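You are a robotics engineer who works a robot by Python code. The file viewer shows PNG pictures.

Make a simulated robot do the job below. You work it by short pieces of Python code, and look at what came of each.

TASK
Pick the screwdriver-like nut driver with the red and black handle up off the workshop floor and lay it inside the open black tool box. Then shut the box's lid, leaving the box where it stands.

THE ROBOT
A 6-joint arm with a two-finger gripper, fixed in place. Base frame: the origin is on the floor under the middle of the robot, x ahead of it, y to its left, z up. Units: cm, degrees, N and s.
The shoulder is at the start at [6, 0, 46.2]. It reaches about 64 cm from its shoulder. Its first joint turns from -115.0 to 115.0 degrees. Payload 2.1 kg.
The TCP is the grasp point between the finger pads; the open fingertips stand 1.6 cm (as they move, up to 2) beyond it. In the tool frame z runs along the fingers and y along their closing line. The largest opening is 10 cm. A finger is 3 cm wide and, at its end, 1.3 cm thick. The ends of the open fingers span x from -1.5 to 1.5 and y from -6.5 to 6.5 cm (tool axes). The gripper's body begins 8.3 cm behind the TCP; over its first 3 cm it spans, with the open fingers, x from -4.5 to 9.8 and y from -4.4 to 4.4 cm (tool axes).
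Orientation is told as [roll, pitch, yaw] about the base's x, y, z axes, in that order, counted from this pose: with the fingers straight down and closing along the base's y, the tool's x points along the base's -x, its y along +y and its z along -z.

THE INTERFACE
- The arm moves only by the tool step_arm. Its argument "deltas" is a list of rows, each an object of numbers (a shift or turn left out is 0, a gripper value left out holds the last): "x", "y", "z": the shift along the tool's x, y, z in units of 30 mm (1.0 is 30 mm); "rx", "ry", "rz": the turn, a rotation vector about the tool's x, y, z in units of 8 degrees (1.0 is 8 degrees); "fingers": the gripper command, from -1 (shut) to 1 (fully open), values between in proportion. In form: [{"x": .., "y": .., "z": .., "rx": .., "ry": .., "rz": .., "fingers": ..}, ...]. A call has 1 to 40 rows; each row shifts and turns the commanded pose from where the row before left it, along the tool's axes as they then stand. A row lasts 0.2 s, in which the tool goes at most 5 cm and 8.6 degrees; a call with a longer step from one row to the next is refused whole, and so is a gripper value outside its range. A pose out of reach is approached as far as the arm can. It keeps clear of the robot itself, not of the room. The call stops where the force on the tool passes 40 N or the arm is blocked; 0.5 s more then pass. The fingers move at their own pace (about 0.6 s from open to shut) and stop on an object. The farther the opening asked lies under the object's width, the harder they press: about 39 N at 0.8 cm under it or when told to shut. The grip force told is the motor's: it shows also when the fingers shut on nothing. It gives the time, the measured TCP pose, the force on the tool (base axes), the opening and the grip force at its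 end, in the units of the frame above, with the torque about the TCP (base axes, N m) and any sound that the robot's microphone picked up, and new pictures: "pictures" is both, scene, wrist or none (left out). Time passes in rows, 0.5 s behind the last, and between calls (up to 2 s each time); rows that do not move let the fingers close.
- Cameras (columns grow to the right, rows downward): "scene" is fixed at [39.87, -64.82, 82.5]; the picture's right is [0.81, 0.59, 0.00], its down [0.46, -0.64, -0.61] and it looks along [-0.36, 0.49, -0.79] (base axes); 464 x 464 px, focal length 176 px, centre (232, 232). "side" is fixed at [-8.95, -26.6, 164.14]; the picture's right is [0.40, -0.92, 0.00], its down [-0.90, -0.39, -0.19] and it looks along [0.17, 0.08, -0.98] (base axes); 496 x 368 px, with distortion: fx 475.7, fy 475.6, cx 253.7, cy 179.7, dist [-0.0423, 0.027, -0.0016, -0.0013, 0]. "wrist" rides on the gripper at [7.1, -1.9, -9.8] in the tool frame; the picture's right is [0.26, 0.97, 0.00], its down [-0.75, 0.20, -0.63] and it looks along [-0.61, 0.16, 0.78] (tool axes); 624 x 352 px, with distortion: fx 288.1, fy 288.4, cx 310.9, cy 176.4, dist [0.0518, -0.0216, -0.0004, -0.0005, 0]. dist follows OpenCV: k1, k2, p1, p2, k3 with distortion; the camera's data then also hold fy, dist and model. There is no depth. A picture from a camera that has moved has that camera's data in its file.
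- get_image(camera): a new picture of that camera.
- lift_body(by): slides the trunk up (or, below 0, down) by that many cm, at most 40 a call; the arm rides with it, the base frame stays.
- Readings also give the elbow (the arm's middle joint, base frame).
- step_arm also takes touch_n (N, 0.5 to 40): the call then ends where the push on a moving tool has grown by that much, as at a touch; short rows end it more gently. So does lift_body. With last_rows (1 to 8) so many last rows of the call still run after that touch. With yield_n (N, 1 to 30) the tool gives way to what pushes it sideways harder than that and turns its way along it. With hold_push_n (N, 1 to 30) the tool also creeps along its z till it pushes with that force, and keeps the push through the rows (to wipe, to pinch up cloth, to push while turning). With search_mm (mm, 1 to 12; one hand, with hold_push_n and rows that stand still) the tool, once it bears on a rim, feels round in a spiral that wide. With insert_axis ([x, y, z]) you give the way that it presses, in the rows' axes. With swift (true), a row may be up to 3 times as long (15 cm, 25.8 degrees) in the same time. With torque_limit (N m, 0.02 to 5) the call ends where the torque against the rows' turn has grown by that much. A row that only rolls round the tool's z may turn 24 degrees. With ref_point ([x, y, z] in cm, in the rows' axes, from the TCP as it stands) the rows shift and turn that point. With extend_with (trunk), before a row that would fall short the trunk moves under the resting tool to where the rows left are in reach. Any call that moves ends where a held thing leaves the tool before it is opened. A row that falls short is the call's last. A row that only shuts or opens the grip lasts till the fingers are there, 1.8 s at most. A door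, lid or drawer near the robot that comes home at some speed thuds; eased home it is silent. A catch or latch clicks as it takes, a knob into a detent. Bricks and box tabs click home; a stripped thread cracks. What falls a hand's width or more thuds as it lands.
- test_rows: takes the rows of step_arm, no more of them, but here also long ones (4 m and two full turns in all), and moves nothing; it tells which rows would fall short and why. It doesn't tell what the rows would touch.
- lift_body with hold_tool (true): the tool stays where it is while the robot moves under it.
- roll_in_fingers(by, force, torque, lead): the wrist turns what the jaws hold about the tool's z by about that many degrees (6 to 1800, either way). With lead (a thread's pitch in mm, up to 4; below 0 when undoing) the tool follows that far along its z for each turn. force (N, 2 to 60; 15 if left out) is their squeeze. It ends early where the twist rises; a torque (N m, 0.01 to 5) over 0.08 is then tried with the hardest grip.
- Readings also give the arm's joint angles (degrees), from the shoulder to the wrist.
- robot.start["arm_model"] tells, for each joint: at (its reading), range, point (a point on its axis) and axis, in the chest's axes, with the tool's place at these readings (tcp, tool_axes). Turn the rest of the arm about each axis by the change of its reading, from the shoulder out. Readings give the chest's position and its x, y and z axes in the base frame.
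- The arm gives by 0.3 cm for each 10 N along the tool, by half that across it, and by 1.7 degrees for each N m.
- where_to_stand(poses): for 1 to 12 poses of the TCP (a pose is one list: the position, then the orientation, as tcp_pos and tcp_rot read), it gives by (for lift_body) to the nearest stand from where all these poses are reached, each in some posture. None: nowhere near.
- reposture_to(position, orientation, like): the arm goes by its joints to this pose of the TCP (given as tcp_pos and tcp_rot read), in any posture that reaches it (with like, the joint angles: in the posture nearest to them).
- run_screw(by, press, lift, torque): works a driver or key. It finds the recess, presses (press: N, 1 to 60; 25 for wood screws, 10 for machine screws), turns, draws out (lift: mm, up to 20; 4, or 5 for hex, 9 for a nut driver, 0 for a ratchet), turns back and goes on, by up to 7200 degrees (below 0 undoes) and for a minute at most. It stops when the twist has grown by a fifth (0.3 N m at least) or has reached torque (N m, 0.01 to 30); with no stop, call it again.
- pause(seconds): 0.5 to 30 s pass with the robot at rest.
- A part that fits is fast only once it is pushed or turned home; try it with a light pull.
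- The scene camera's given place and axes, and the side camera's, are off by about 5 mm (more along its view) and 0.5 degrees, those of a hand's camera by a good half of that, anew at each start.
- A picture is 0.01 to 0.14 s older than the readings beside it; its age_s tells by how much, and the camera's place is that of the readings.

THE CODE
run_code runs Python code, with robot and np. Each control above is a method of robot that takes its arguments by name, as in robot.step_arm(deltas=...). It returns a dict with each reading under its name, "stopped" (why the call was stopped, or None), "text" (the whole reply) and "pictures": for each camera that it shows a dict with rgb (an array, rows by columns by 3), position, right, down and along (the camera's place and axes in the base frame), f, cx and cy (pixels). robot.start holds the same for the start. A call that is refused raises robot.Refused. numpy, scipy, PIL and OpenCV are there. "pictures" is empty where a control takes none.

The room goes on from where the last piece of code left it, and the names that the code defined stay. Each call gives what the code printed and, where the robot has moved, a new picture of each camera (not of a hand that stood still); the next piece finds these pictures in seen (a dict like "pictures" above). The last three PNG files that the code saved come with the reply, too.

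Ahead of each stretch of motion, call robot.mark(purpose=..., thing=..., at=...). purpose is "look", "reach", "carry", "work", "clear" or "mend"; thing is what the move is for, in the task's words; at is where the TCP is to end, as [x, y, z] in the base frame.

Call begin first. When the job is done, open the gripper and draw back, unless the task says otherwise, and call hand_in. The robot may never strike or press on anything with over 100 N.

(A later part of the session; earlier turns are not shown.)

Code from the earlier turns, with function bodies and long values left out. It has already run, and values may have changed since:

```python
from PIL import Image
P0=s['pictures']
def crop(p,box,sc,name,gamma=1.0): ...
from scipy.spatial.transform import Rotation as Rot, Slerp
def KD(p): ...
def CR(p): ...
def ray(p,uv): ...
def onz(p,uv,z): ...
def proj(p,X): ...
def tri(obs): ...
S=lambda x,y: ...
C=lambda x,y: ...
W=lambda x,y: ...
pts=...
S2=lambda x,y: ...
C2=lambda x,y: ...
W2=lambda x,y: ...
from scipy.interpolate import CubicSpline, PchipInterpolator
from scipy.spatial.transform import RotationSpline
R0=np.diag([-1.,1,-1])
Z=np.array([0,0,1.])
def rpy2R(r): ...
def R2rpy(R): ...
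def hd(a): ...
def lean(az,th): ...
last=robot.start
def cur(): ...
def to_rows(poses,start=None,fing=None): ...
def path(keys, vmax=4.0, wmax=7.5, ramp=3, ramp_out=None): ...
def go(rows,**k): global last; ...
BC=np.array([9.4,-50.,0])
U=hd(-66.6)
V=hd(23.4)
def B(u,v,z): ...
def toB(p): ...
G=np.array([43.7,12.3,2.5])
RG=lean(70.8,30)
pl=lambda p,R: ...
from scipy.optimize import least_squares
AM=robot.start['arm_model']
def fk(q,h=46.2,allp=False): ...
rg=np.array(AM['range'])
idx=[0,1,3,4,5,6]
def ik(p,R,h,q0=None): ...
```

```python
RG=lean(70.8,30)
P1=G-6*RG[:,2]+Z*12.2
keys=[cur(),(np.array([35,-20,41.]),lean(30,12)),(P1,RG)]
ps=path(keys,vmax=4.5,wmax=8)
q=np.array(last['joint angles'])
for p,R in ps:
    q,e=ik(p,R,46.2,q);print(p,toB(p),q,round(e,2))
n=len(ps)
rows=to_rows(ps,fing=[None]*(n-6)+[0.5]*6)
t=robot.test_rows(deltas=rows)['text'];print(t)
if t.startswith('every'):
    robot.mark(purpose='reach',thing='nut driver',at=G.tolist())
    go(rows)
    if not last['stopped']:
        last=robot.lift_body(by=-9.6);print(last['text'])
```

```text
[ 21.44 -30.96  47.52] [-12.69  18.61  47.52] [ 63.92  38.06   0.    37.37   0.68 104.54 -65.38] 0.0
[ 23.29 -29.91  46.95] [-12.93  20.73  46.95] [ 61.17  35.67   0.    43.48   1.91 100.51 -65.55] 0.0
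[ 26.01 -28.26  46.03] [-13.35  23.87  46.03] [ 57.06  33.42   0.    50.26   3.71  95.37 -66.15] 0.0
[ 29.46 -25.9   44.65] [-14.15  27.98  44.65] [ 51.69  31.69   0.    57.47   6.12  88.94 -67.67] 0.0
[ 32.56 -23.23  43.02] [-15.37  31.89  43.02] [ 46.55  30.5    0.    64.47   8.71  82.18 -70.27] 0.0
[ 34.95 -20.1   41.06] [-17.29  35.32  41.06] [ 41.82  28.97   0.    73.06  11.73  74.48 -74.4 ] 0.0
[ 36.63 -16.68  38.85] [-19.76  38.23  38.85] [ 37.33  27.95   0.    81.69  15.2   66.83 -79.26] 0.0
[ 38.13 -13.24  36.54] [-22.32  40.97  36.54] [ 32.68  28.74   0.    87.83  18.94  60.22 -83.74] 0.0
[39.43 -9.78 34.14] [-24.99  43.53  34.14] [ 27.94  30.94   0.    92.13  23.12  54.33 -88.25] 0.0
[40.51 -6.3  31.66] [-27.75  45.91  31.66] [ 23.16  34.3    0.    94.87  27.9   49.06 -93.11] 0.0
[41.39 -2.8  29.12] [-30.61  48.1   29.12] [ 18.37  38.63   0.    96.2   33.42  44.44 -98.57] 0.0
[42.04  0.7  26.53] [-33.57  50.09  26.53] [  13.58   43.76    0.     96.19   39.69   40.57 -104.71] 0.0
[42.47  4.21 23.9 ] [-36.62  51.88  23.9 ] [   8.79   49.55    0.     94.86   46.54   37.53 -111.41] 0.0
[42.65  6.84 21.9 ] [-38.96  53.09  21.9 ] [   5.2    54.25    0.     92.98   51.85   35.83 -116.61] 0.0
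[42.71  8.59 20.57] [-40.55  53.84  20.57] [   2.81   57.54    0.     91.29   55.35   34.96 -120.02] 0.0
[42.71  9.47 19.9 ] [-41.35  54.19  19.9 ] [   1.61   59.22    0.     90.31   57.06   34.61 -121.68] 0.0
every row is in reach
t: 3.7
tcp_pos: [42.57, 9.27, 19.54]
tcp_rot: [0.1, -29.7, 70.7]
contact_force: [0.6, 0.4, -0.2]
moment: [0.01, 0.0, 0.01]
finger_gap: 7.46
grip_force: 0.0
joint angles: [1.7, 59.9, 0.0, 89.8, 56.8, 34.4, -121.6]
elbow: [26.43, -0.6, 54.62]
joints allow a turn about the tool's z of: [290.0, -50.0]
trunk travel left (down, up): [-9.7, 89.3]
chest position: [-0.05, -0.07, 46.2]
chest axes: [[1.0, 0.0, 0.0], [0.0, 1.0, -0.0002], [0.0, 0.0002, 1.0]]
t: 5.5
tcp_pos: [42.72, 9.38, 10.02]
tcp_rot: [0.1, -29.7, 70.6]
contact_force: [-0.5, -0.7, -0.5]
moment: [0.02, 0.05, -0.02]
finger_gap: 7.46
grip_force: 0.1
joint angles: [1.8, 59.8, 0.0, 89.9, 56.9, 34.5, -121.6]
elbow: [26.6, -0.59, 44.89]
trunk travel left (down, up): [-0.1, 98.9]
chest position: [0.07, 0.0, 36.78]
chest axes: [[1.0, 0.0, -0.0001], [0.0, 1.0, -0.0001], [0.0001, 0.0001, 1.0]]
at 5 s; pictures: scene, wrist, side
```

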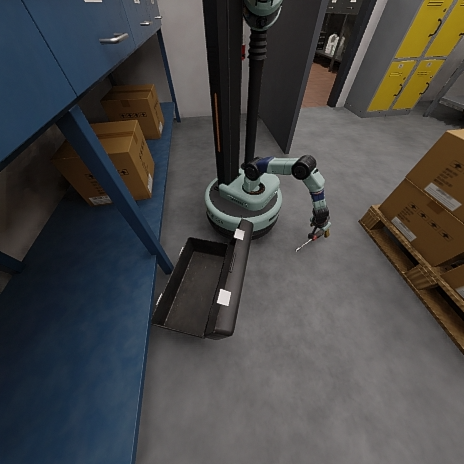

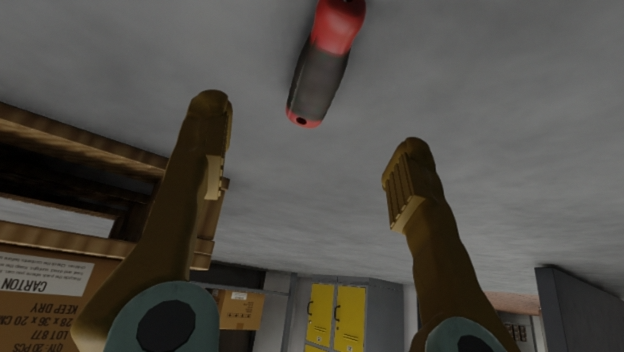

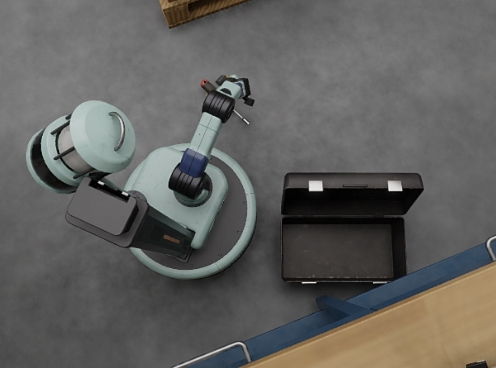

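```python
P1s=dict(seen)
w=seen['wrist'];print({a:b for a,b in w.items() if a!='rgb'})
crop(w,(260,0,400,140),7,'a.png',0.7)
crop(seen['side'],(180,60,280,160),10,'b.png',0.7)
crop(seen['scene'],(280,170,350,260),11,'c.png',0.7)
for u,v,az,th in [(0,0,-75,30),(0,0,-75,33),(-1,0,-75,28),(-.5,1,-76,30),(-.5,1,-76,32),(-.5,1,-80,30),(0,1,-78,32)]:
    R=lean(az,th);p=B(u,v,2.6)
    print(u,v,az,th,ik(p,R,36.75),np.linalg.norm(p-22*R[:,2]-[6,0,36.75]))
    print('   ',robot.test_rows(deltas=to_rows([(np.array([45,-10,35.]),lean(0,30)),(p+Z*35,R),(p+Z*15,R),(p+Z*5,R),(p,R)]))['text'])
```

```text
{'position': array([40.9 , -1.76, 15.04]), 'right': array([-0.99,  0.11, -0.13]), 'down': array([-0.07,  0.38,  0.92]), 'along': array([ 0.15,  0.92, -0.37]), 'f': 288.1, 'cx': 310.9, 'cy': 176.4, 'fy': 288.4, 'dist': array([ 0.05, -0.02, -0.  , -0.  ,  0.  ]), 'model': 'radial', 'age_s': 0.056}
0 0 -75 30 (array([ 89.21,  97.09,   0.  ,  28.92,  16.44,  25.68, -27.26]), np.float64(2.86578324098569e-14)) 42.173625108376186
    would fall short: row 2 (row 2: the arm is stretched; short by 3.0 cm and 4.0 degrees; another posture of the arm reaches the last pose; with extend_with the robot looks for a place from which the rows are in reach)
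0 0 -75 33 (array([ 89.57,  92.92,   0.  ,  40.21,  28.55,  16.65, -39.82]), np.float64(1.6837764722683654e-14)) 41.51060159410358
    would fall short: row 2 (row 2: the arm is stretched; short by 1.2 cm and 2.0 degrees; another posture of the arm reaches the last pose; with extend_with the robot looks for a place from which the rows are in reach)
-1 0 -75 28 (array([ 89.53,  93.21,   0.  ,  36.28,  16.7 ,  24.18, -28.19]), np.float64(4.045031482890014e-12)) 41.78758845606465
    would fall short: row 2 (row 2: the arm is stretched; short by 2.5 cm and 3.0 degrees; another posture of the arm reaches the last pose; with extend_with the robot looks for a place from which the rows are in reach)
-0.5 1 -76 30 (array([ 87.84,  91.16,   0.  ,  42.19,  19.24,  18.13, -28.64]), np.float64(2.2584330600245468e-14)) 41.35281181255827
    would fall short: row 2 (row 2: the arm is stretched; short by 1.8 cm and 3.0 degrees; another posture of the arm reaches the last pose; with extend_with the robot looks for a place from which the rows are in reach)
-0.5 1 -76 32 (array([ 88.05,  89.62,   0.  ,  47.16,  28.58,  13.37, -38.18]), np.float64(2.3997579532439884e-14)) 40.90210439345512
    would fall short: row 2 (row 2: the arm is stretched; short by 0.5 cm and 1.0 degrees; another posture of the arm reaches the last pose; with extend_with the robot looks for a place from which the rows are in reach)
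-0.5 1 -80 30 (array([ 86.71,  90.57,   0.  ,  43.55,  11.94,  16.39, -17.29]), np.float64(5.1145377394154975e-12)) 41.23775227975668
    would fall short: row 2 (row 2: the arm is stretched; short by 1.3 cm and 2.0 degrees; another posture of the arm reaches the last pose; with extend_with the robot looks for a place from which the rows are in reach)
0 1 -78 32 (array([ 87.17,  91.3 ,   0.  ,  43.23,  19.56,  14.61, -26.77]), np.float64(3.1436962343710547e-14)) 41.265133999525986
    would fall short: row 2 (row 2: the arm is stretched; short by 1.1 cm and 2.0 degrees; another posture of the arm reaches the last pose; with extend_with the robot looks for a place from which the rows are in reach)
at 5 s; pictures: scene, wrist, side, a.png, b.png, c.png
```

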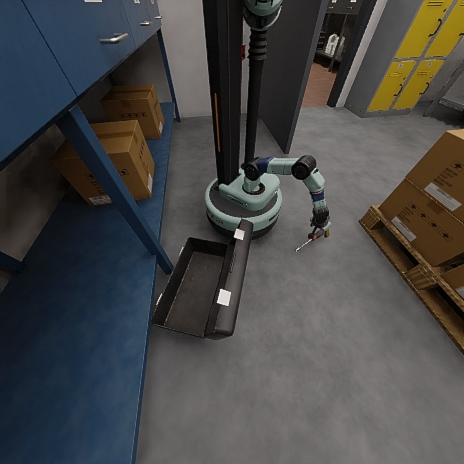

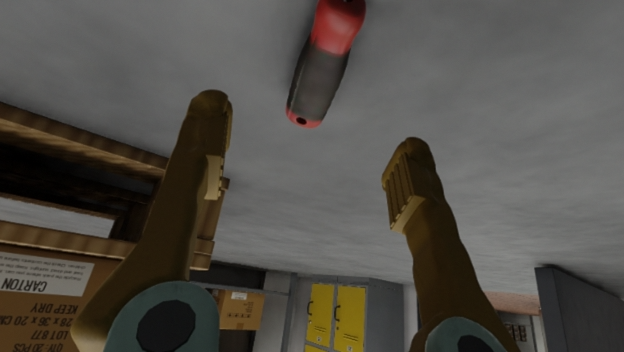

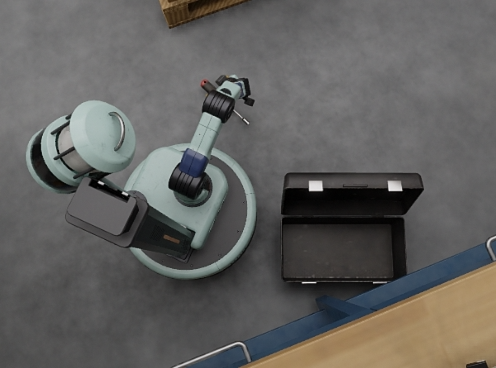

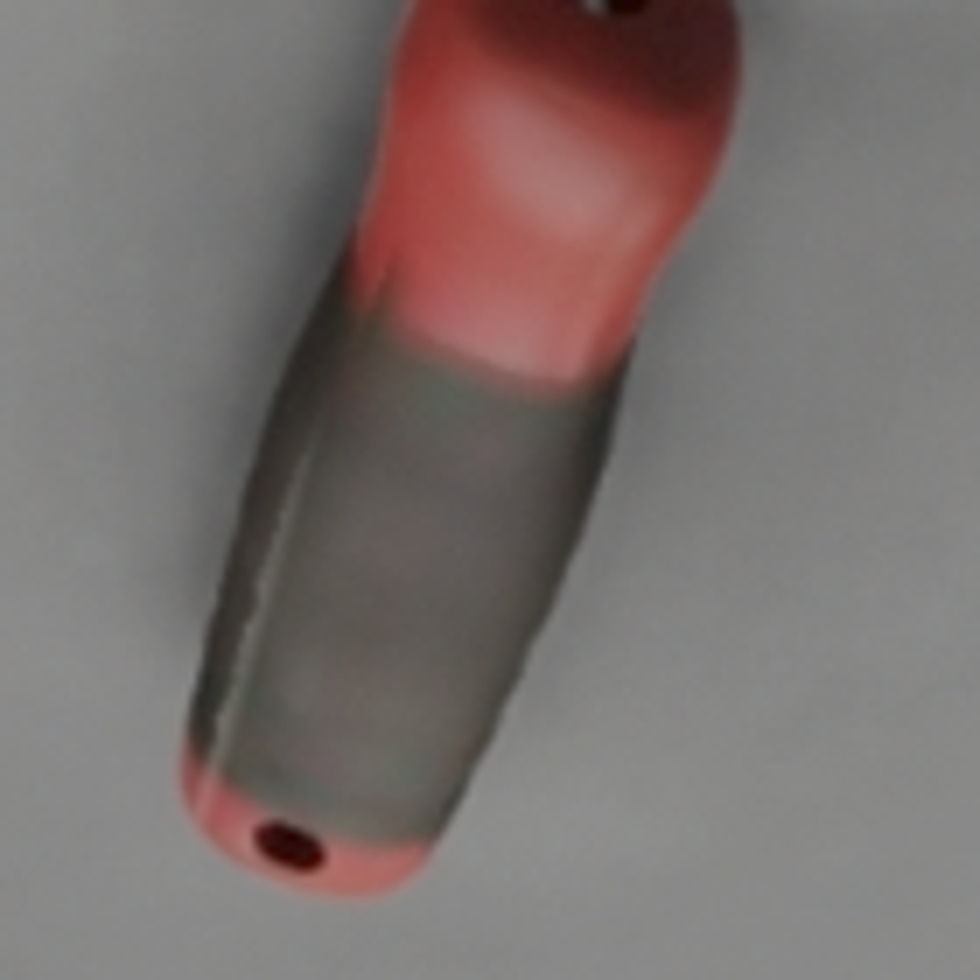

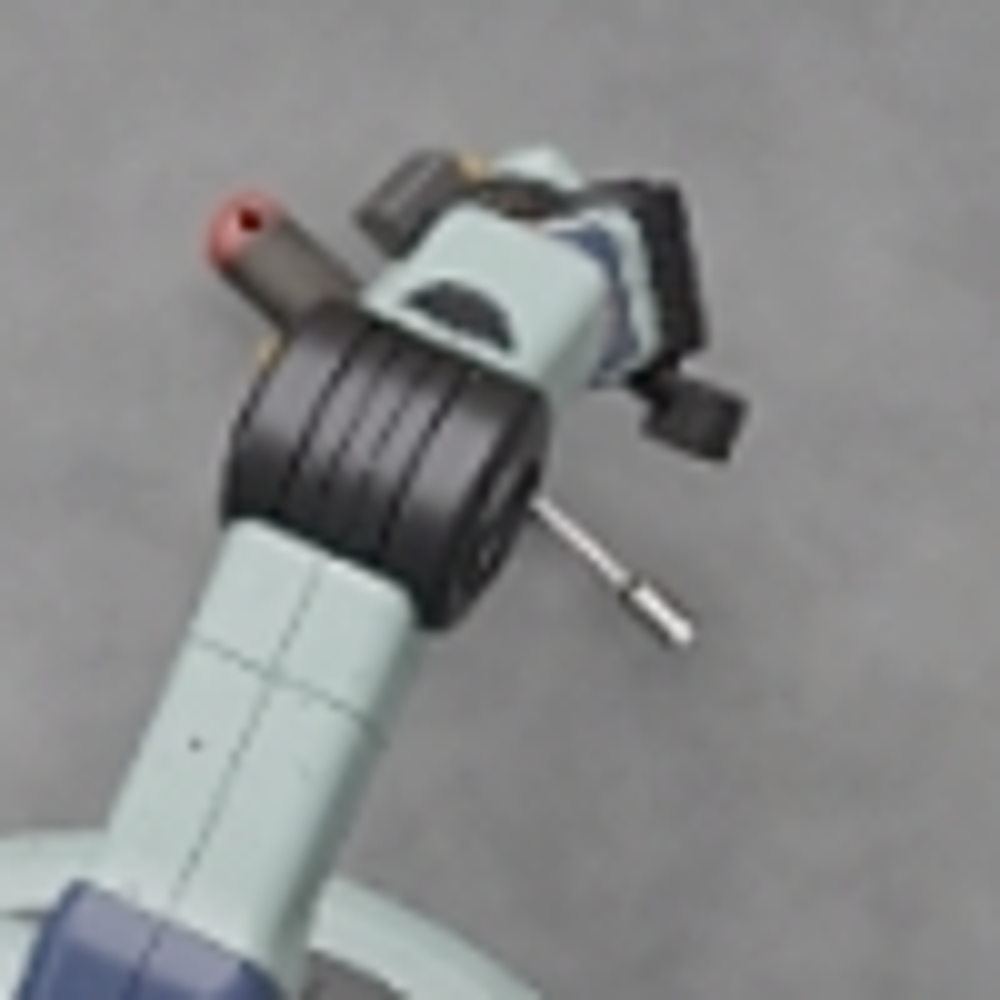

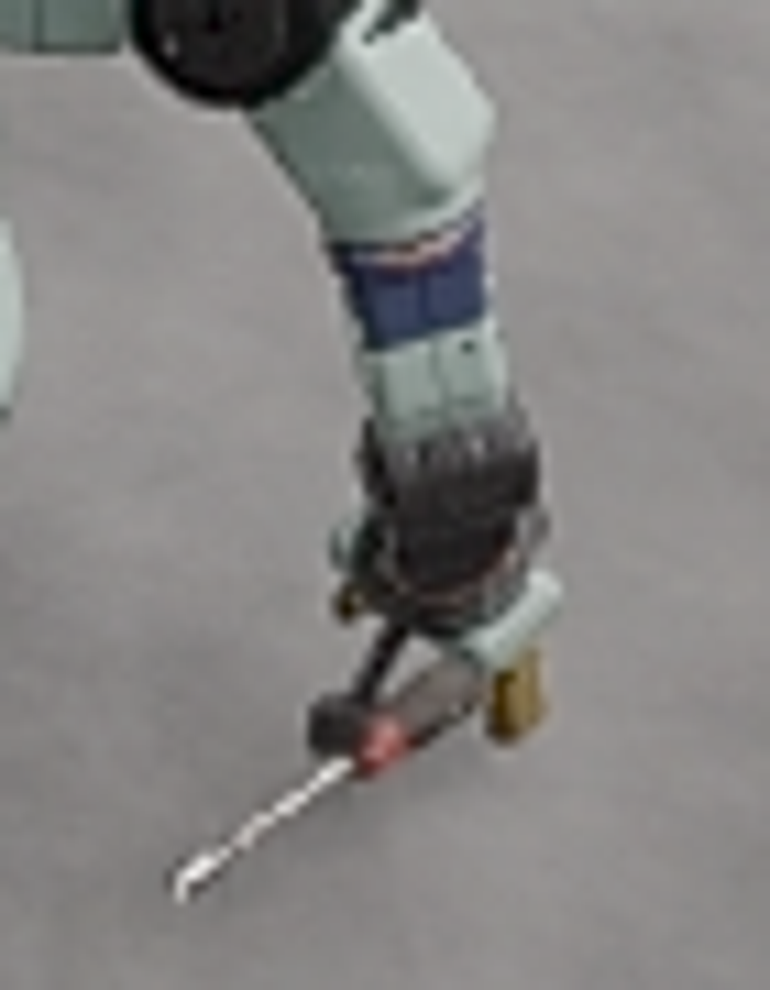

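```python
W3=lambda x,y:(P1s['wrist'],(260+x/7,y/7))
a=hd(70.8);nrm=hd(-19.2)
for nm,l,r in [('collar',(400,30),(738,110)),('neck',(357,232),(636,335)),('belly',(255,470),(555,595)),('butt',(187,745),(437,840))]:
    L=onz(*W3(*l),1.5);Rr=onz(*W3(*r),1.5);m=(L+Rr)/2
    print(nm,m,np.linalg.norm(L-Rr).round(2),'along',((m-G)@a).round(2),'side',((m-G)@nrm).round(2))
print(tri([S2(210,167),C2(775,208),W2(786,632),W3(290,847)]),onz(*W3(290,847),2.6))
print(onz(*W3(620,-10),1.3))
```

```text
collar [42.19  8.85  1.5 ] 2.54 along -3.76 side -0.29
neck [42.79 10.74  1.5 ] 2.47 along -1.78 side -0.34
belly [43.79 13.66  1.5 ] 3.22 along 1.31 side -0.37
butt [45.27 18.03  1.5 ] 3.25 along 5.93 side -0.4
(array([45.52, 16.73,  2.82]), [array([-0.8,  0. ]), array([-1.1, -0.4]), array([-1. ,  1.8]), array([-4. , -3.2])]) [45.34 17.48  2.6 ]
[41.86  8.39  1.3 ]
at 5 s; pictures: none, as the robot has not moved
```

```python
G2=G+0.2*a-0.3*nrm;G2[2]=2.5
RG=lean(70.6,31)
robot.mark(purpose='reach',thing='nut driver',at=G2.tolist())
go(to_rows(path([cur(),(G2,RG)],vmax=2.5,ramp=1,ramp_out=4)))
if not last['stopped'] and np.linalg.norm(last['contact_force'])<5:
    go([dict(fingers=-1)])
```

```text
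t: 7.2
tcp_pos: [43.46, 12.58, 2.34]
tcp_rot: [0.0, -31.1, 70.5]
contact_force: [-0.1, -0.3, -0.2]
moment: [-0.05, -0.03, 0.03]
finger_gap: 7.46
grip_force: 0.1
joint angles: [-3.3, 79.0, 0.0, 74.2, 66.2, 31.3, -126.6]
elbow: [27.68, 1.33, 37.94]
joints allow a turn about the tool's z of: [300.0, -40.0]
trunk travel left (down, up): [-0.1, 98.9]
chest position: [0.07, 0.0, 36.78]
chest axes: [[1.0, 0.0, 0.0], [0.0, 1.0, -0.0002], [0.0, 0.0002, 1.0]]
t: 8.3
tcp_pos: [43.45, 12.56, 2.31]
tcp_rot: [0.0, -31.0, 70.5]
contact_force: [0.1, 0.9, 0.6]
mean force: [0.12, 0.14, 0.07]
moment: [0.09, -0.01, -0.05]
finger_gap: 3.34
grip_force: 38.4
joint angles: [-3.3, 79.0, 0.0, 74.2, 66.4, 31.3, -126.7]
elbow: [27.68, 1.33, 37.94]
joints allow a turn about the tool's z of: [300.0, -40.0]
trunk travel left (down, up): [-0.1, 98.9]
chest position: [0.07, 0.0, 36.78]
chest axes: [[1.0, 0.0, -0.0001], [0.0, 1.0, -0.0002], [0.0001, 0.0002, 1.0]]
at 8 s; pictures: scene, wrist, side
```

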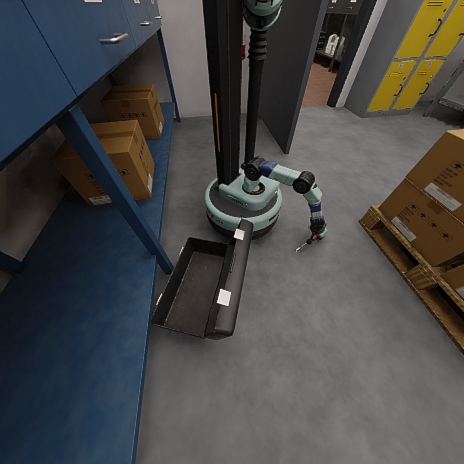

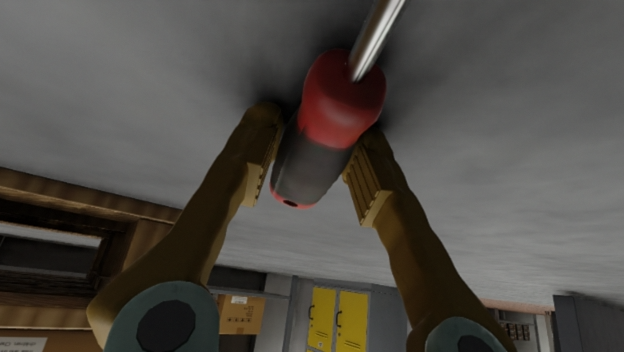

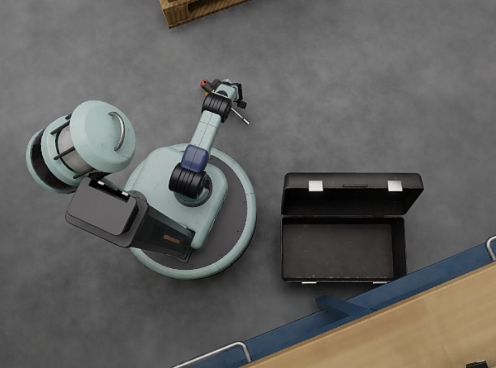

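```python
P2s=dict(seen)
pT,RT=cur()
camo=RT.T@(seen['wrist']['position']-pT);camR=CR(seen['wrist'])@RT
def wcam(p,R):
    c={k:v for k,v in P2s['wrist'].items() if k!='rgb'}
    M=camR@R.T;c.update(position=p+R@camo,right=M[0],down=M[1],along=M[2]);return c
tipT=RT.T@(np.array([37.9,-3.8,0.7])-pT);buttT=RT.T@(np.array([45.6,18.6,1.6])-pT)
print(tipT,buttT)
back=np.array([B(0,18.3,20),B(-8,18.3,20),B(-20,21,30),B(20,21,30),B(-20,16,10)])
for p,az in [((39,-20,34),-50),((38,-20,33),-60),((36,-24,36),-55),((36,-24,36),-62),((34,-27,37),-62)]:
    p=np.array(p,float);R=lean(az,31)
    print(p,az,toB(p),ik(p,R,36.78)[0],proj(wcam(p,R),back).round(0).tolist())
```

```text
[15.64 -0.23 -7.52] [-5.13 -0.01  3.91]
[ 39. -20.  34.] -50 [-15.78  39.08  34.  ] [ 23.77  14.01   0.    96.91 -19.71  42.48  37.7 ] [[-16.0, -37.0], [-55.0, -147.0], [72344.0, 58194.0], [42.0, 172.0], [4640.0, 9162.0]]
[ 38. -20.  33.] -60 [-16.17  38.16  33.  ] [ 21.16  14.98   0.    98.42 -27.25  44.89  54.67] [[56.0, 32.0], [2.0, -60.0], [991.0, 580.0], [113.0, 199.0], [442.0, 403.0]]
[ 36. -24.  36.] -55 [-13.3   34.74  36.  ] [ 32.07  12.13   0.    93.81 -16.13  46.26  31.25] [[82.0, -26.0], [49.0, -145.0], [2772.0, 3400.0], [118.0, 171.0], [1105.0, 2510.0]]
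[ 36. -24.  36.] -62 [-13.3   34.74  36.  ] [ 29.57  13.83   0.    91.44 -21.2   49.82  42.63] [[112.0, 3.0], [72.0, -103.0], [590.0, 486.0], [154.0, 182.0], [464.0, 564.0]]
[ 34. -27.  37.] -62 [-11.34  31.71  37.  ] [ 36.86  13.49   0.    89.09 -16.59  50.07  32.75] [[149.0, -11.0], [122.0, -128.0], [727.0, 942.0], [177.0, 176.0], [538.0, 1010.0]]
at 8 s; pictures: none, as the robot has not moved
```

```python
PL=B(0.3,1,2.6)
K=(np.array([37.5,-21.5,33.5]),lean(-61,31))
keys=[cur(),(np.array([44.0,11.0,8.5]),lean(62,31)),(np.array([45.5,-4,22.]),lean(3,31)),K]
ps=path(keys,vmax=4.0,wmax=8.2,ramp=2,ramp_out=2)
q=np.array(last['joint angles'])
for p,R in ps:
    q,e=ik(p,R,36.78,q);print(p,p+R@tipT,q,round(e,2))
rows=to_rows(ps)
t=robot.test_rows(deltas=rows)['text'];print(t)
if t.startswith('every'):
    robot.mark(purpose='carry',thing='nut driver',at=PL.tolist())
    go(rows)
```

```text
[43.56 12.32  3.59] [37.57 -3.88  1.98] [  -2.97   75.91    0.     77.81   67.86   30.52 -127.22] 0.0
[43.78 11.77  6.12] [36.91 -4.08  4.51] [  -2.47   69.33    0.     84.21   69.17   29.5  -126.02] 0.0
[44.13 10.38  9.73] [35.48 -4.58  8.12] [  -1.13   59.97    0.     92.71   70.91   27.55 -122.64] 0.0
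[44.46  8.45 12.45] [33.81 -5.15 10.84] [   0.7    52.65    0.     99.13   72.84   25.09 -118.69] 0.0
[44.75  6.41 14.52] [32.31 -5.58 12.91] [   2.54   47.01    0.    103.65   73.91   22.56 -113.95] 0.0
[45.    4.31 16.23] [31.01 -5.82 14.62] [   4.28   42.4     0.    106.9    73.72   19.92 -107.91] 0.0
[45.2   2.19 17.74] [29.93 -5.89 16.13] [  5.85  38.48   0.   109.14  71.43  17.21 -99.71] 0.0
[45.36  0.09 19.15] [29.11 -5.78 17.54] [  7.22  35.07   0.   110.49  65.53  14.54 -87.81] 0.0
[45.46 -1.97 20.54] [28.56 -5.53 18.93] [  8.36  32.05   0.   111.01  53.52  12.33 -69.74] 0.0
[45.5  -3.98 21.98] [28.26 -5.14 20.37] [  9.26  29.31   0.   110.73  33.75  11.44 -43.86] 0.0
[45.36 -5.97 23.49] [28.12 -4.72 21.88] [ 10.12  26.7    0.   109.97  12.26  12.72 -16.43] 0.0
[44.92 -8.05 25.  ] [28.03 -4.41 23.39] [ 11.21  24.15   0.   109.09  -3.26  15.79   4.62] 0.0
[ 44.2  -10.2   26.52] [27.98 -4.24 24.91] [ 12.57  21.74   0.   108.03 -12.71  19.95  19.16] 0.0
[ 43.22 -12.4   28.01] [27.99 -4.24 26.4 ] [ 14.23  19.55   0.   106.7  -18.26  24.7   29.38] 0.0
[ 42.01 -14.65  29.47] [28.07 -4.45 27.86] [ 16.23  17.68   0.   105.01 -21.58  29.74  36.93] 0.0
[ 40.63 -16.93  30.88] [28.24 -4.88 29.27] [ 18.55  16.25   0.   102.84 -23.6   34.94  42.79] 0.0
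[ 39.1  -19.22  32.23] [28.52 -5.56 30.62] [ 21.17  15.4    0.   100.07 -24.89  40.21  47.52] 0.0
[ 38.04 -20.74  33.08] [28.78 -6.16 31.47] [ 23.05  15.22   0.    97.82 -25.49  43.75  50.24] 0.0
[ 37.5 -21.5  33.5] [28.92 -6.5  31.89] [ 24.03  15.26   0.    96.56 -25.74  45.52  51.5 ] 0.0
every row is in reach
t: 12.5
tcp_pos: [37.59, -21.9, 33.76]
tcp_rot: [0.5, -31.1, -60.9]
contact_force: [0.1, -0.8, -1.4]
moment: [-0.05, -0.05, -0.01]
finger_gap: 3.27
grip_force: 38.6
joint angles: [24.8, 15.3, 0.0, 95.5, -24.7, 45.8, 49.8]
elbow: [13.77, -3.65, 56.96]
joints allow a turn about the tool's z of: [120.0, -220.0]
trunk travel left (down, up): [-0.1, 98.9]
chest position: [0.07, 0.0, 36.78]
chest axes: [[1.0, 0.0, -0.0001], [0.0, 1.0, 0.0], [0.0001, 0.0, 1.0]]
at 13 s; pictures: scene, wrist, side
```

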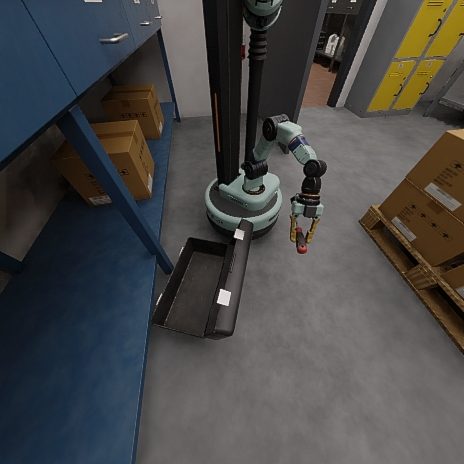

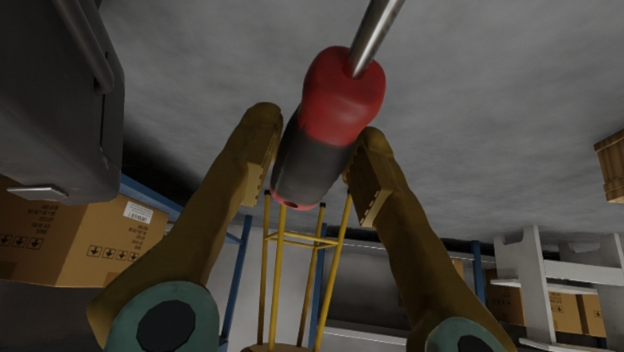

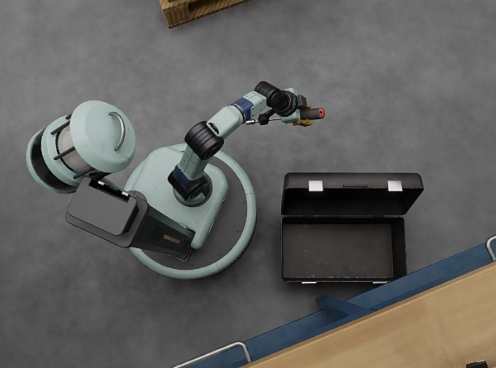

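```python
P3s=dict(seen)
ims=[robot.get_image(camera='wrist') for i in range(6)]
print(ims[0].keys())
def getp(r,c): return r['pictures'][c] if 'pictures' in r else r
av=np.mean([getp(r,'wrist')['rgb'].astype(float) for r in ims],0)
P3s['wrist']=dict(P3s['wrist'],rgb=av)
def crop2(p,box,sc,name,gain=2.5,gamma=0.8):
    im=np.clip(p['rgb'].astype(float)/255*gain,0,1)**gamma
    Image.fromarray((im*255).astype(np.uint8)).crop(box).resize((int((box[2]-box[0])*sc),int((box[3]-box[1])*sc)),Image.BICUBIC).save(name)
crop2(P3s['wrist'],(0,0,180,220),5,'a.png')
crop(P3s['scene'],(270,150,340,265),9,'b.png',0.7)
```

```text
dict_keys(['stopped', 'text', 'taken', 'pictures'])
at 13 s; pictures: a.png, b.png
```

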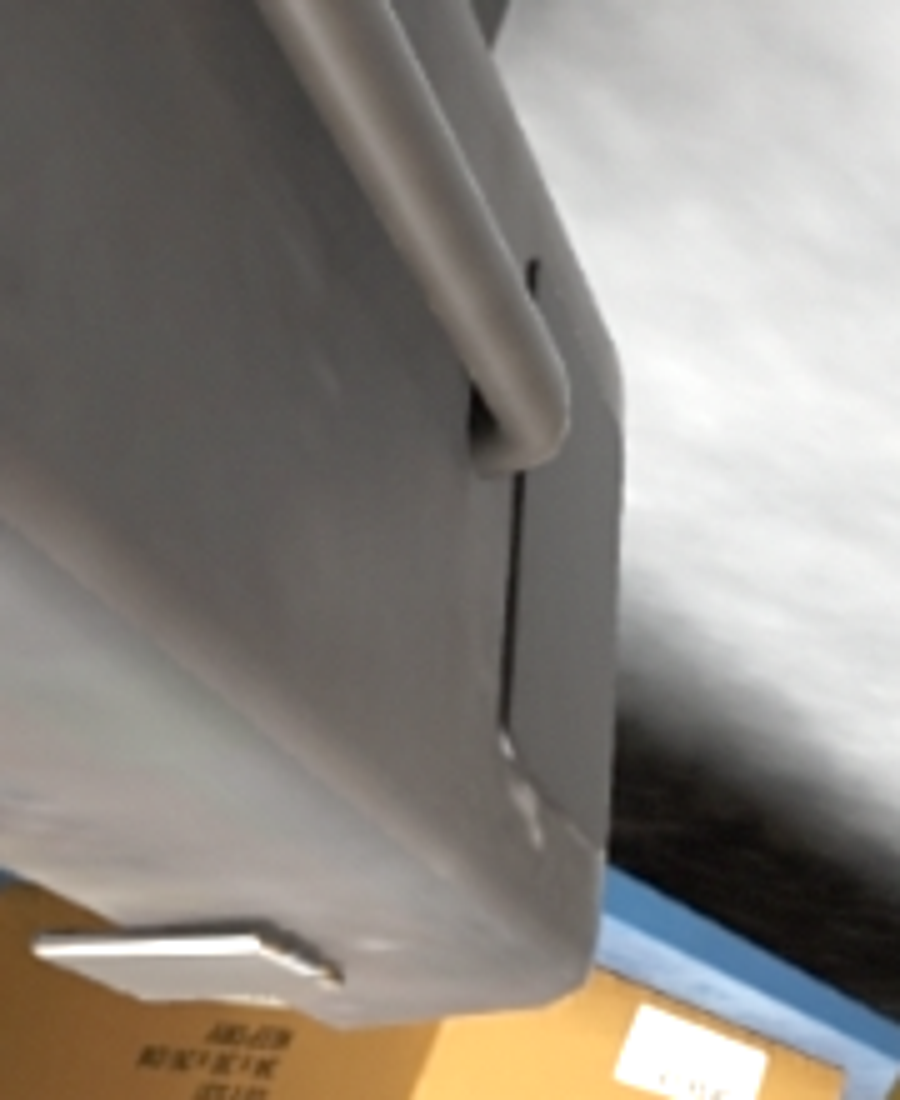

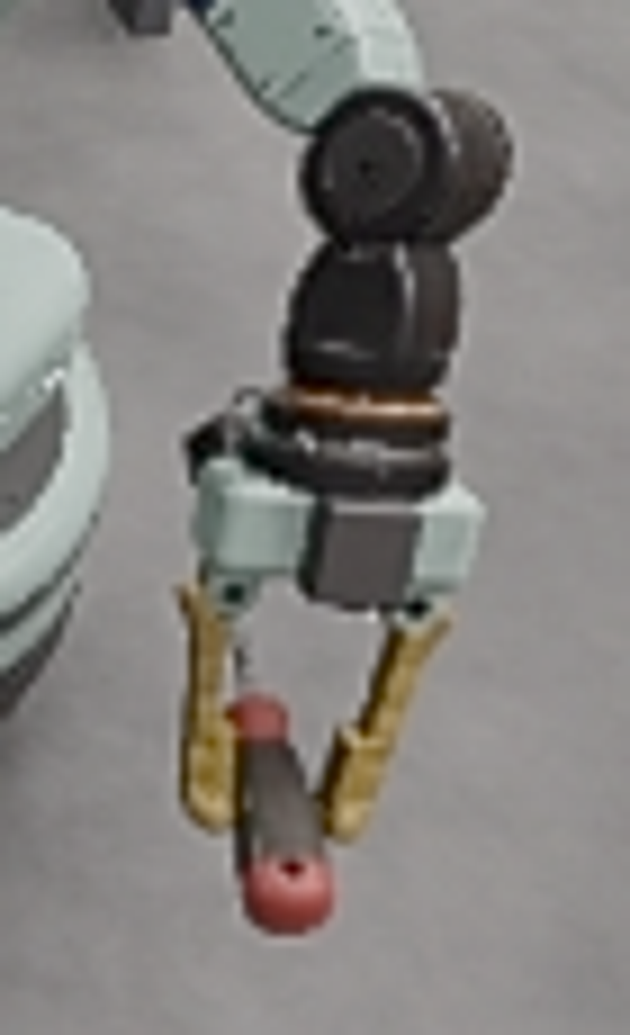

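```python
HV,HZ=10.6,11.3
def LID(u,rho,h,phi):
    f=np.radians(phi); return B(u,HV-rho*np.cos(f)+h*np.sin(f),HZ+rho*np.sin(f)+h*np.cos(f))
def toL(p,phi):
    u,v,z=toB(p);f=np.radians(phi);v-=HV;z-=HZ
    return np.array([u,-v*np.cos(f)+z*np.sin(f),v*np.sin(f)+z*np.cos(f)])
def onL(p,uv,i,val,phi=105):
    o,d=ray(p,uv);a=toL(o,phi);b=toL(o+d,phi)-a;t=(val-a[i])/b[i];return a+t*b,t
W4=lambda x,y:(P3s['wrist'],(x/5,y/5))
for nm,xy in [('bar top of picture',(325,0)),('bar mid',(420,190)),('bar end',(530,415)),('foot',(485,440)),('barL',(365,200)),('barR',(465,160))]:
    print(nm,[onL(*W4(*xy),1,r) for r in (10.5,)])
print('top edge',[onL(*W4(*xy),1,20.3)[0] for xy in [(0,490),(250,700),(560,960)]])
print('far side edge',[onL(*W4(*xy),0,19.6)[0] for xy in [(620,380),(610,700),(595,975)]])
print('back edge',[onL(*W4(*xy),1,1)[0] for xy in [(495,50),(615,350)]])
for k,xy in [('latch2 base near',(262,937)),('latch2 base far',(343,985)),('latch2 tip near',(33,947)),('latch2 tip far',(143,998))]:
    X,e=tri(pts[k]+[W4(*xy)]);print(k,toL(X,105),e)
for k in pts: print(k,toL(tri(pts[k])[0],105))
```

```text
bar top of picture [(array([-2.48, 10.5 ,  5.57]), np.float64(33.19542769818369))]
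bar mid [(array([ 1.64, 10.5 ,  5.49]), np.float64(36.195952994623724))]
bar end [(array([ 8.64, 10.5 ,  5.27]), np.float64(41.74925631472998))]
foot [(array([ 9.81, 10.5 ,  4.1 ]), np.float64(43.010402727379244))]
barL [(array([ 2.09, 10.5 ,  4.52]), np.float64(36.81216015098381))]
barR [(array([ 0.7 , 10.5 ,  6.44]), np.float64(35.24227413571054))]
top edge [array([-4.1 , 20.3 ,  3.68]), array([ 2.3 , 20.3 ,  3.68]), array([19.5, 20.3,  3.6])]
far side edge [array([19.6 ,  2.03,  4.18]), array([19.6 , 12.61,  4.35]), array([19.6 , 20.73,  4.39])]
back edge [array([8.26, 1.  , 4.21]), array([19.58,  1.  ,  4.02])]
latch2 base near [ 8.93 22.4   1.66] [array([-0.4, -0.1]), array([-0.5, -0.3]), array([-1.8,  0.4]), array([ 2. , -0.5])]
latch2 base far [12.86 22.4   1.69] [array([ 0.2, -0.2]), array([-0.7, -1. ]), array([-1.4, -0. ]), array([ 3.2, -0.7])]
latch2 tip near [ 9.01 22.31 -1.61] [array([-0.3, -0.2]), array([-0.6, -1. ]), array([-4.1,  0.8]), array([ 4.5, -2. ])]
latch2 tip far [13.04 22.49 -1.66] [array([ 0.5, -0.2]), array([-1. , -1.3]), array([ 4.5, -0.7])]
latch1 tip near [-13.63  21.64  -1.3 ]
latch1 base near [-13.54  22.21   1.7 ]
latch1 base far [-9.79 21.54  1.98]
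latch1 tip far [-9.77 21.23 -1.2 ]
latch2 base near [ 8.98 22.23  1.77]
latch2 base far [12.97 22.12  1.88]
latch2 tip near [ 9.14 21.86 -1.39]
latch2 tip far [13.13 21.67 -1.28]
rim front near [-19.88  -5.53 -20.16]
rim back far [20.02 -1.34  0.16]
floor front far [ 18.4  -16.   -16.14]
floor front near [-18.79 -16.15 -16.16]
lid rim far [19.66 20.56  0.03]
lid rim near [-20.47  20.24  -0.11]
catch1 [-11.33  -5.5  -20.62]
catch2 [ 11.13  -5.67 -20.6 ]
grip near [-3.74 21.62  0.3 ]
grip far [ 3.33 21.57  0.4 ]
at 13 s; pictures: none, as the robot has not moved
```

```python
RP=lean(-75,31)
PL=B(0.2,0.5,2.7)
keys=[cur(),(B(-11,25,38.6),lean(-66,31)),(B(-6.5,12,39),lean(-71,31)),(B(-1.5,2.5,30),lean(-74,31)),(B(0.2,0.5,17),RP),(B(0.2,0.5,4.4),RP)]
ps=path(keys,vmax=4.0,wmax=8,ramp=2,ramp_out=4)
q=np.array(last['joint angles'])
for p,R in ps:
    q,e=ik(p,R,36.78,q);print(toB(p),toB(p+R@tipT),q,round(e,2))
rows=to_rows(ps)
t=robot.test_rows(deltas=to_rows(ps+[(B(0.2,0.5,2.3),RP)]))['text'];print(t)
if t.startswith('every'):
    robot.mark(purpose='carry',thing='nut driver',at=PL.tolist())
    go(rows+[{}]*2)
    print(toB(cur()[0]))
```

```text
[-14.29  35.92  34.42] [-31.46  34.06  32.79] [ 26.91  13.9    0.    95.89 -23.41  46.    47.13] 0.0
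[-13.65  33.67  35.7 ] [-30.85  32.12  34.07] [ 30.99  11.39   0.    95.71 -20.95  47.47  42.03] 0.0
[-12.62  30.19  37.35] [-29.86  29.1   35.73] [ 37.77   8.75   0.    94.54 -17.1   49.54  34.01] 0.0
[-11.48  26.52  38.42] [-28.75  25.91  36.81] [ 45.32   7.56   0.    93.05 -13.15  50.68  25.79] 0.0
[-10.28  22.72  38.72] [-27.55  22.6   37.11] [53.3   7.88  0.   91.8  -9.11 50.42 17.58] 0.0
[-9.06 18.92 38.87] [-26.33  19.24  37.26] [61.17  9.59  0.   89.13 -4.88 50.6   9.31] 0.0
[-7.76 15.15 38.97] [-25.02  15.89  37.36] [68.53 12.92  0.   84.36 -0.88 51.74  1.64] 0.0
[-6.25 11.45 38.96] [-23.49  12.61  37.35] [75.   18.19  0.   76.85  2.41 54.05 -4.66] 0.0
[-4.67  8.15 37.46] [-21.88   9.62  35.85] [80.05 24.58  0.   71.29  4.99 53.47 -9.65] 0.0
[-3.26  5.43 34.91] [-20.45   7.14  33.3 ] [ 83.67  31.09   0.    67.85   7.06  50.71 -13.63] 0.0
[-2.02  3.27 31.8 ] [-19.19   5.17  30.19] [ 86.17  37.7    0.    65.21   8.76  47.03 -16.74] 0.0
[-1.08  1.98 28.15] [-18.23   4.06  26.54] [ 87.38  43.75   0.    64.54  10.08  41.81 -18.82] 0.0
[-0.4   1.17 24.3 ] [-17.53   3.36  22.69] [ 88.04  49.81   0.    64.11  11.59  36.34 -20.91] 0.0
[ 0.06  0.66 20.37] [-17.07   2.92  18.76] [ 88.43  56.14   0.    63.12  13.47  31.15 -23.25] 0.0
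[ 0.2   0.5  16.38] [-16.92   2.8   14.77] [ 88.53  62.46   0.    62.15  15.95  25.97 -26.05] 0.0
[ 0.2   0.5  12.39] [-16.92   2.81  10.78] [ 88.52  69.49   0.    59.59  18.95  21.7  -29.3 ] 0.0
[0.2  0.5  9.19] [-16.92   2.8    7.58] [ 88.53  76.14   0.    55.16  20.99  19.62 -31.5 ] 0.0
[0.2 0.5 6.8] [-16.92   2.8    5.19] [ 88.53  81.89   0.    50.03  21.66  19.04 -32.23] 0.0
[0.2 0.5 5.2] [-16.92   2.8    3.59] [ 88.54  86.27   0.    45.37  21.37  19.31 -31.93] 0.0
[0.2 0.5 4.4] [-16.92   2.8    2.79] [ 88.54  88.7    0.    42.49  20.92  19.73 -31.44] 0.0
every row is in reach
t: 17.2
tcp_pos: [9.76, -49.66, 4.42]
tcp_rot: [-0.2, -31.0, -75.0]
contact_force: [-0.5, -0.3, -2.6]
mean force: [0.09, 0.04, -1.14]
moment: [-0.07, 0.01, 0.01]
finger_gap: 3.27
grip_force: 39.1
joint angles: [88.8, 86.6, 0.0, 47.1, 23.7, 17.5, -34.7]
elbow: [6.23, -22.28, 34.87]
joints allow a turn about the tool's z of: [200.0, -140.0]
trunk travel left (down, up): [-0.1, 98.9]
chest position: [0.07, -0.01, 36.78]
chest axes: [[1.0, 0.0, 0.0], [0.0, 1.0, 0.0003], [0.0, -0.0003, 1.0]]
[-0.17  0.47  4.42]
at 17 s; pictures: scene, wrist, side
```

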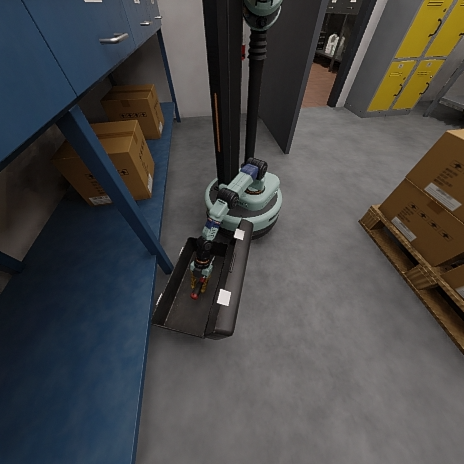

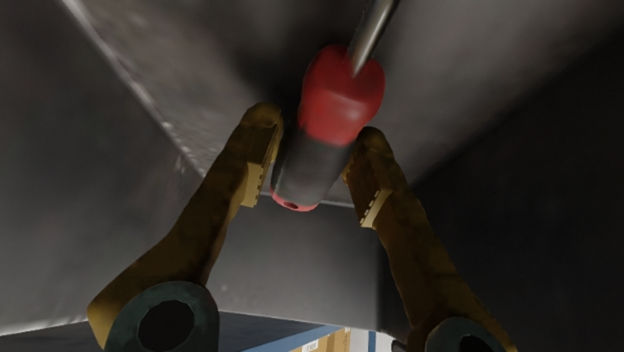

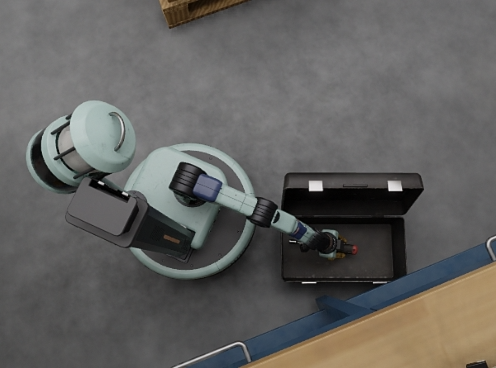

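```python
P4s=dict(seen)
p,R=cur()
ps=[(p-Z*d,R) for d in (0.45,0.9,1.2,1.4,1.6,1.8,2.0,2.15)]
robot.mark(purpose='carry',thing='nut driver',at=(p-Z*1.8).tolist())
go(to_rows(ps),touch_n=2.5)
```

```text
t: 19.0
tcp_pos: [9.46, -49.54, 2.78]
tcp_rot: [-0.1, -30.8, -75.0]
contact_force: [0.4, -0.6, 0.0]
moment: [-0.06, -0.01, -0.01]
finger_gap: 3.27
grip_force: 39.5
joint angles: [89.1, 91.2, 0.0, 41.5, 22.7, 18.5, -33.7]
elbow: [6.62, -21.8, 33.25]
joints allow a turn about the tool's z of: [200.0, -140.0]
trunk travel left (down, up): [-0.1, 98.9]
chest position: [0.07, 0.0, 36.78]
chest axes: [[1.0, 0.0, 0.0001], [0.0, 1.0, 0.0], [-0.0001, 0.0, 1.0]]
stopped in row 6: the force on the tool changed by as much as was asked; the commanded pose now lies on the row's line, as far along as the tool got
at 19 s; pictures: scene, wrist, side
```

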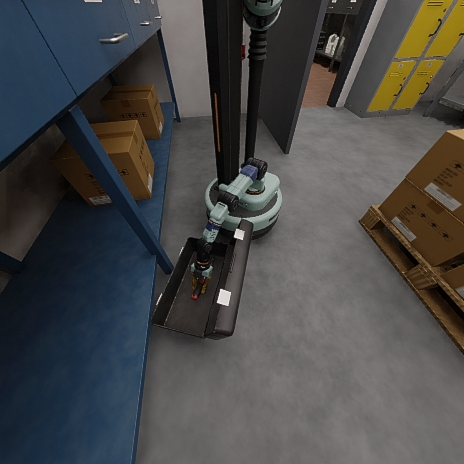

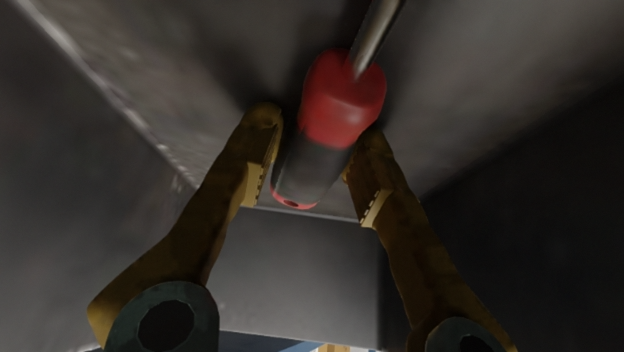

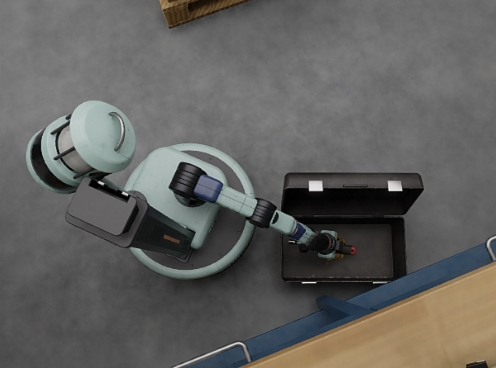

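```python
def RL(phi,al=35): return Rot.from_rotvec(-np.radians(phi)*U).as_matrix()@lean(-66.6,al)
def boxpts(x,y,z,n=5): return np.array(np.meshgrid(np.linspace(*x,n),np.linspace(*y,n),np.linspace(*z,n))).reshape(3,-1).T
HP=np.vstack([boxpts((-1.5,1.5),(-4.4,4.4),(-8.3,2)),boxpts((-5,4),(-5.8,5.8),(-15,-8.3)),boxpts((4,10),(-4.4,1),(-13.5,-8.3)),boxpts((-4.5,4.5),(-4.5,4.5),(-26,-15))])
def dbox(P,lo,hi): return np.linalg.norm(np.maximum(0,np.maximum(np.array(lo)-P,P-np.array(hi))),axis=1).min()
def clear(p,R,phi=105):
    P=p+HP@R.T;L=np.array([toL(x,phi) for x in P]);b=toB(P)
    walls=min(dbox(b,(-20,-10.4,0),(-19,10.4,11.3)),dbox(b,(-20,-10.4,0),(20,-9.4,11.3)),dbox(b,(-20,9.4,0),(20,10.4,11.3)))
    base=np.hypot(np.maximum(0,np.hypot(P[:,0],P[:,1])-23.5),np.maximum(0,P[:,2]-22)).min()
    return np.array([dbox(L,(-20,0,-1.6),(20,22.4,4.5)),walls,base,P[:,2].min()])
UG=-6.0
def grasp_pose(phi,dphi=0,back=0):
    R=RL(phi-dphi); return LID(UG,10.6,5.5,phi)-R[:,2]*(0.9+back),R
for phi in (105,90,75,60,45,30,15,0):
    p,R=grasp_pose(phi,5*phi/105);print(phi,toB(p),ik(p,R,36.78,[40,90,0,60,-60,70,20]),clear(p,R,phi))
PG=grasp_pose(105,8,7.5)
p0,R0_=cur()
keys=[(p0,R0_),(B(-0.8,0.5,14),lean(-74,31)),(B(-5,3.5,31),RL(3,32)),(B(-9,14,39.3),RL(27,33)),(B(-10.5,25.5,34),RL(62,35)),PG]
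ps=path(keys,vmax=4.3,wmax=8.2,ramp=2,ramp_out=2)
q=np.array(last['joint angles'])
for p,R in ps:
    q,e=ik(p,R,36.78,q);print(toB(p),q,round(e,2),clear(p,R))
print(robot.test_rows(deltas=to_rows(ps+[grasp_pose(f,5*f/105) for f in (105,90,75,60,45,30,15,0)]))['text'])
```

```text
105 [-6.52 19.38 19.99] (array([ 30.64,  93.44,   0.  ,  55.04, -93.83,  97.26,  52.43]), np.float64(5.4449072683046884e-14)) [ 0.    7.49  6.72 11.41]
90 [-6.52 16.84 21.96] (array([ 33.87,  73.64,   0.  ,  80.12, -90.54,  85.82,  66.18]), np.float64(1.2635001486821021e-14)) [ 0.    7.43  5.81 16.51]
75 [-6.52 13.87 23.2 ] (array([ 39.78,  57.93,   0.  ,  96.57, -92.01,  72.25,  74.44]), np.float64(3.956464776035586e-13)) [ 0.    7.37  5.2  18.23]
60 [-6.52 10.68 23.63] (array([ 48.69,  45.43,   0.  , 107.43, -96.5 ,  56.78,  79.93]), np.float64(9.998982200940165e-15)) [ 0.    7.3   5.46 18.58]
45 [-6.52  7.5  23.22] (array([  60.48,   37.13,    0.  ,  112.84, -102.99,   39.15,   84.16]), np.float64(3.4964625948513034e-14)) [ 0.    7.11  5.74 18.4 ]
30 [-6.52  4.52 22.01] (array([  73.9 ,   34.44,    0.  ,  112.53, -111.85,   19.89,   89.74]), np.float64(5.022696968728966e-14)) [ 0.    6.78  5.7  17.71]
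15 [-6.52  1.97 20.07] (array([ 86.78,  37.86,   0.  , 106.58, -13.84,  -1.94, -10.71]), np.float64(5.1089611176254934e-14)) [ 0.    6.48  5.44 16.56]
0 [-6.52 -0.   17.54] (array([ 97.39,  46.63,   0.  ,  95.39,  68.51,  18.4 , -93.48]), np.float64(1.3842774385676025e-14)) [ 0.    6.24  5.6  15.04]
[-0.41  0.24  4.2 ] [ 89.18  87.32   0.    46.23  23.99  17.85 -35.29] 0.0 [1.75 2.17 9.86 1.71]
[-0.47  0.28  7.04] [ 89.17  79.41   0.    54.85  25.05  17.18 -36.53] 0.0 [ 1.96  2.4  10.77  4.55]
[-0.65  0.4  11.3 ] [ 89.2   69.39   0.    63.4   23.71  18.55 -35.36] 0.0 [ 2.97  4.42 11.11  8.8 ]
[-0.93  0.58 15.56] [ 89.58  60.81   0.    68.38  22.46  22.35 -34.66] 0.0 [ 4.04  4.76 10.79 13.05]
[-1.58  1.   19.75] [ 90.18  52.56   0.    72.48  22.53  27.05 -35.7 ] 0.0 [ 4.94  7.21 10.89 17.2 ]
[-2.56  1.66 23.85] [ 90.54  44.44   0.    76.13  22.    31.81 -36.33] 0.0 [ 5.36 10.65 11.92 21.28]
[-3.8   2.55 27.83] [ 90.15  36.18   0.    79.72  19.66  35.88 -35.37] 0.0 [ 5.56 14.24 12.81 25.33]
[-5.27  3.77 31.64] [ 87.77  27.14   0.    84.41  13.1   37.83 -30.64] 0.0 [ 5.46 17.61 14.2  28.85]
[-6.58  6.24 34.84] [ 81.17  18.41   0.    89.59   0.23  38.48 -18.07] 0.0 [ 4.1  20.35 15.9  31.65]
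[-7.72  9.41 37.44] [ 71.27  12.06   0.    92.75 -16.18  41.89  -0.99] 0.0 [ 1.97 22.66 17.61 33.82]
[-8.73 12.91 39.14] [ 58.72   9.37   0.    94.21 -33.2   48.89  16.64] 0.0 [ 1.94 24.4  18.74 35.07]
[-9.38 15.93 39.14] [ 47.36  11.12   0.    95.61 -46.53  56.05  30.61] 0.0 [ 2.19 24.7  18.41 34.69]
[-9.85 19.39 38.33] [ 36.66  16.81   0.    94.59 -55.45  64.63  41.  ] 0.0 [ 1.84 24.73 17.45 33.58]
[-10.19  22.68  36.96] [ 28.2   25.36   0.    90.89 -60.81  72.94  47.24] 0.0 [ 2.42 24.63 16.18 32.01]
[-10.4   24.96  35.24] [ 22.8   34.55   0.    86.62 -64.71  79.6   50.49] 0.0 [ 2.98 24.06 14.71 30.19]
[-10.54  25.52  33.35] [ 20.45  42.23   0.    85.22 -68.75  83.93  53.06] 0.0 [ 2.56 22.51 12.93 28.31]
[-10.64  25.55  30.77] [ 19.24  51.15   0.    83.56 -72.44  87.75  55.85] 0.0 [ 1.81 20.23 10.62 25.83]
[-10.71  25.57  27.44] [ 18.5   62.69   0.    78.6  -75.53  92.    57.64] 0.0 [ 1.7  17.59  8.17 22.42]
[-10.77  25.55  23.53] [ 18.23  77.14   0.    68.28 -78.53  96.88  56.76] 0.0 [ 3.16 14.92  6.56 17.8 ]
[-10.81  25.51  20.7 ] [ 18.29  88.87   0.    56.57 -81.09 100.46  53.31] 0.0 [ 4.21 13.34  6.44 13.75]
[-10.82  25.49  19.28] [ 18.39  95.71   0.    48.27 -82.8  102.27  50.08] 0.0 [ 4.73 12.69  6.38 11.67]
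would fall short: row 28, 29 (row 28: the arm can't take that pose from this posture; short by 0.3 cm and 1.0 degrees; another posture of the arm reaches the last pose; with extend_with the robot looks for a place from which the rows are in reach)
at 19 s; pictures: scene, wrist, side
```

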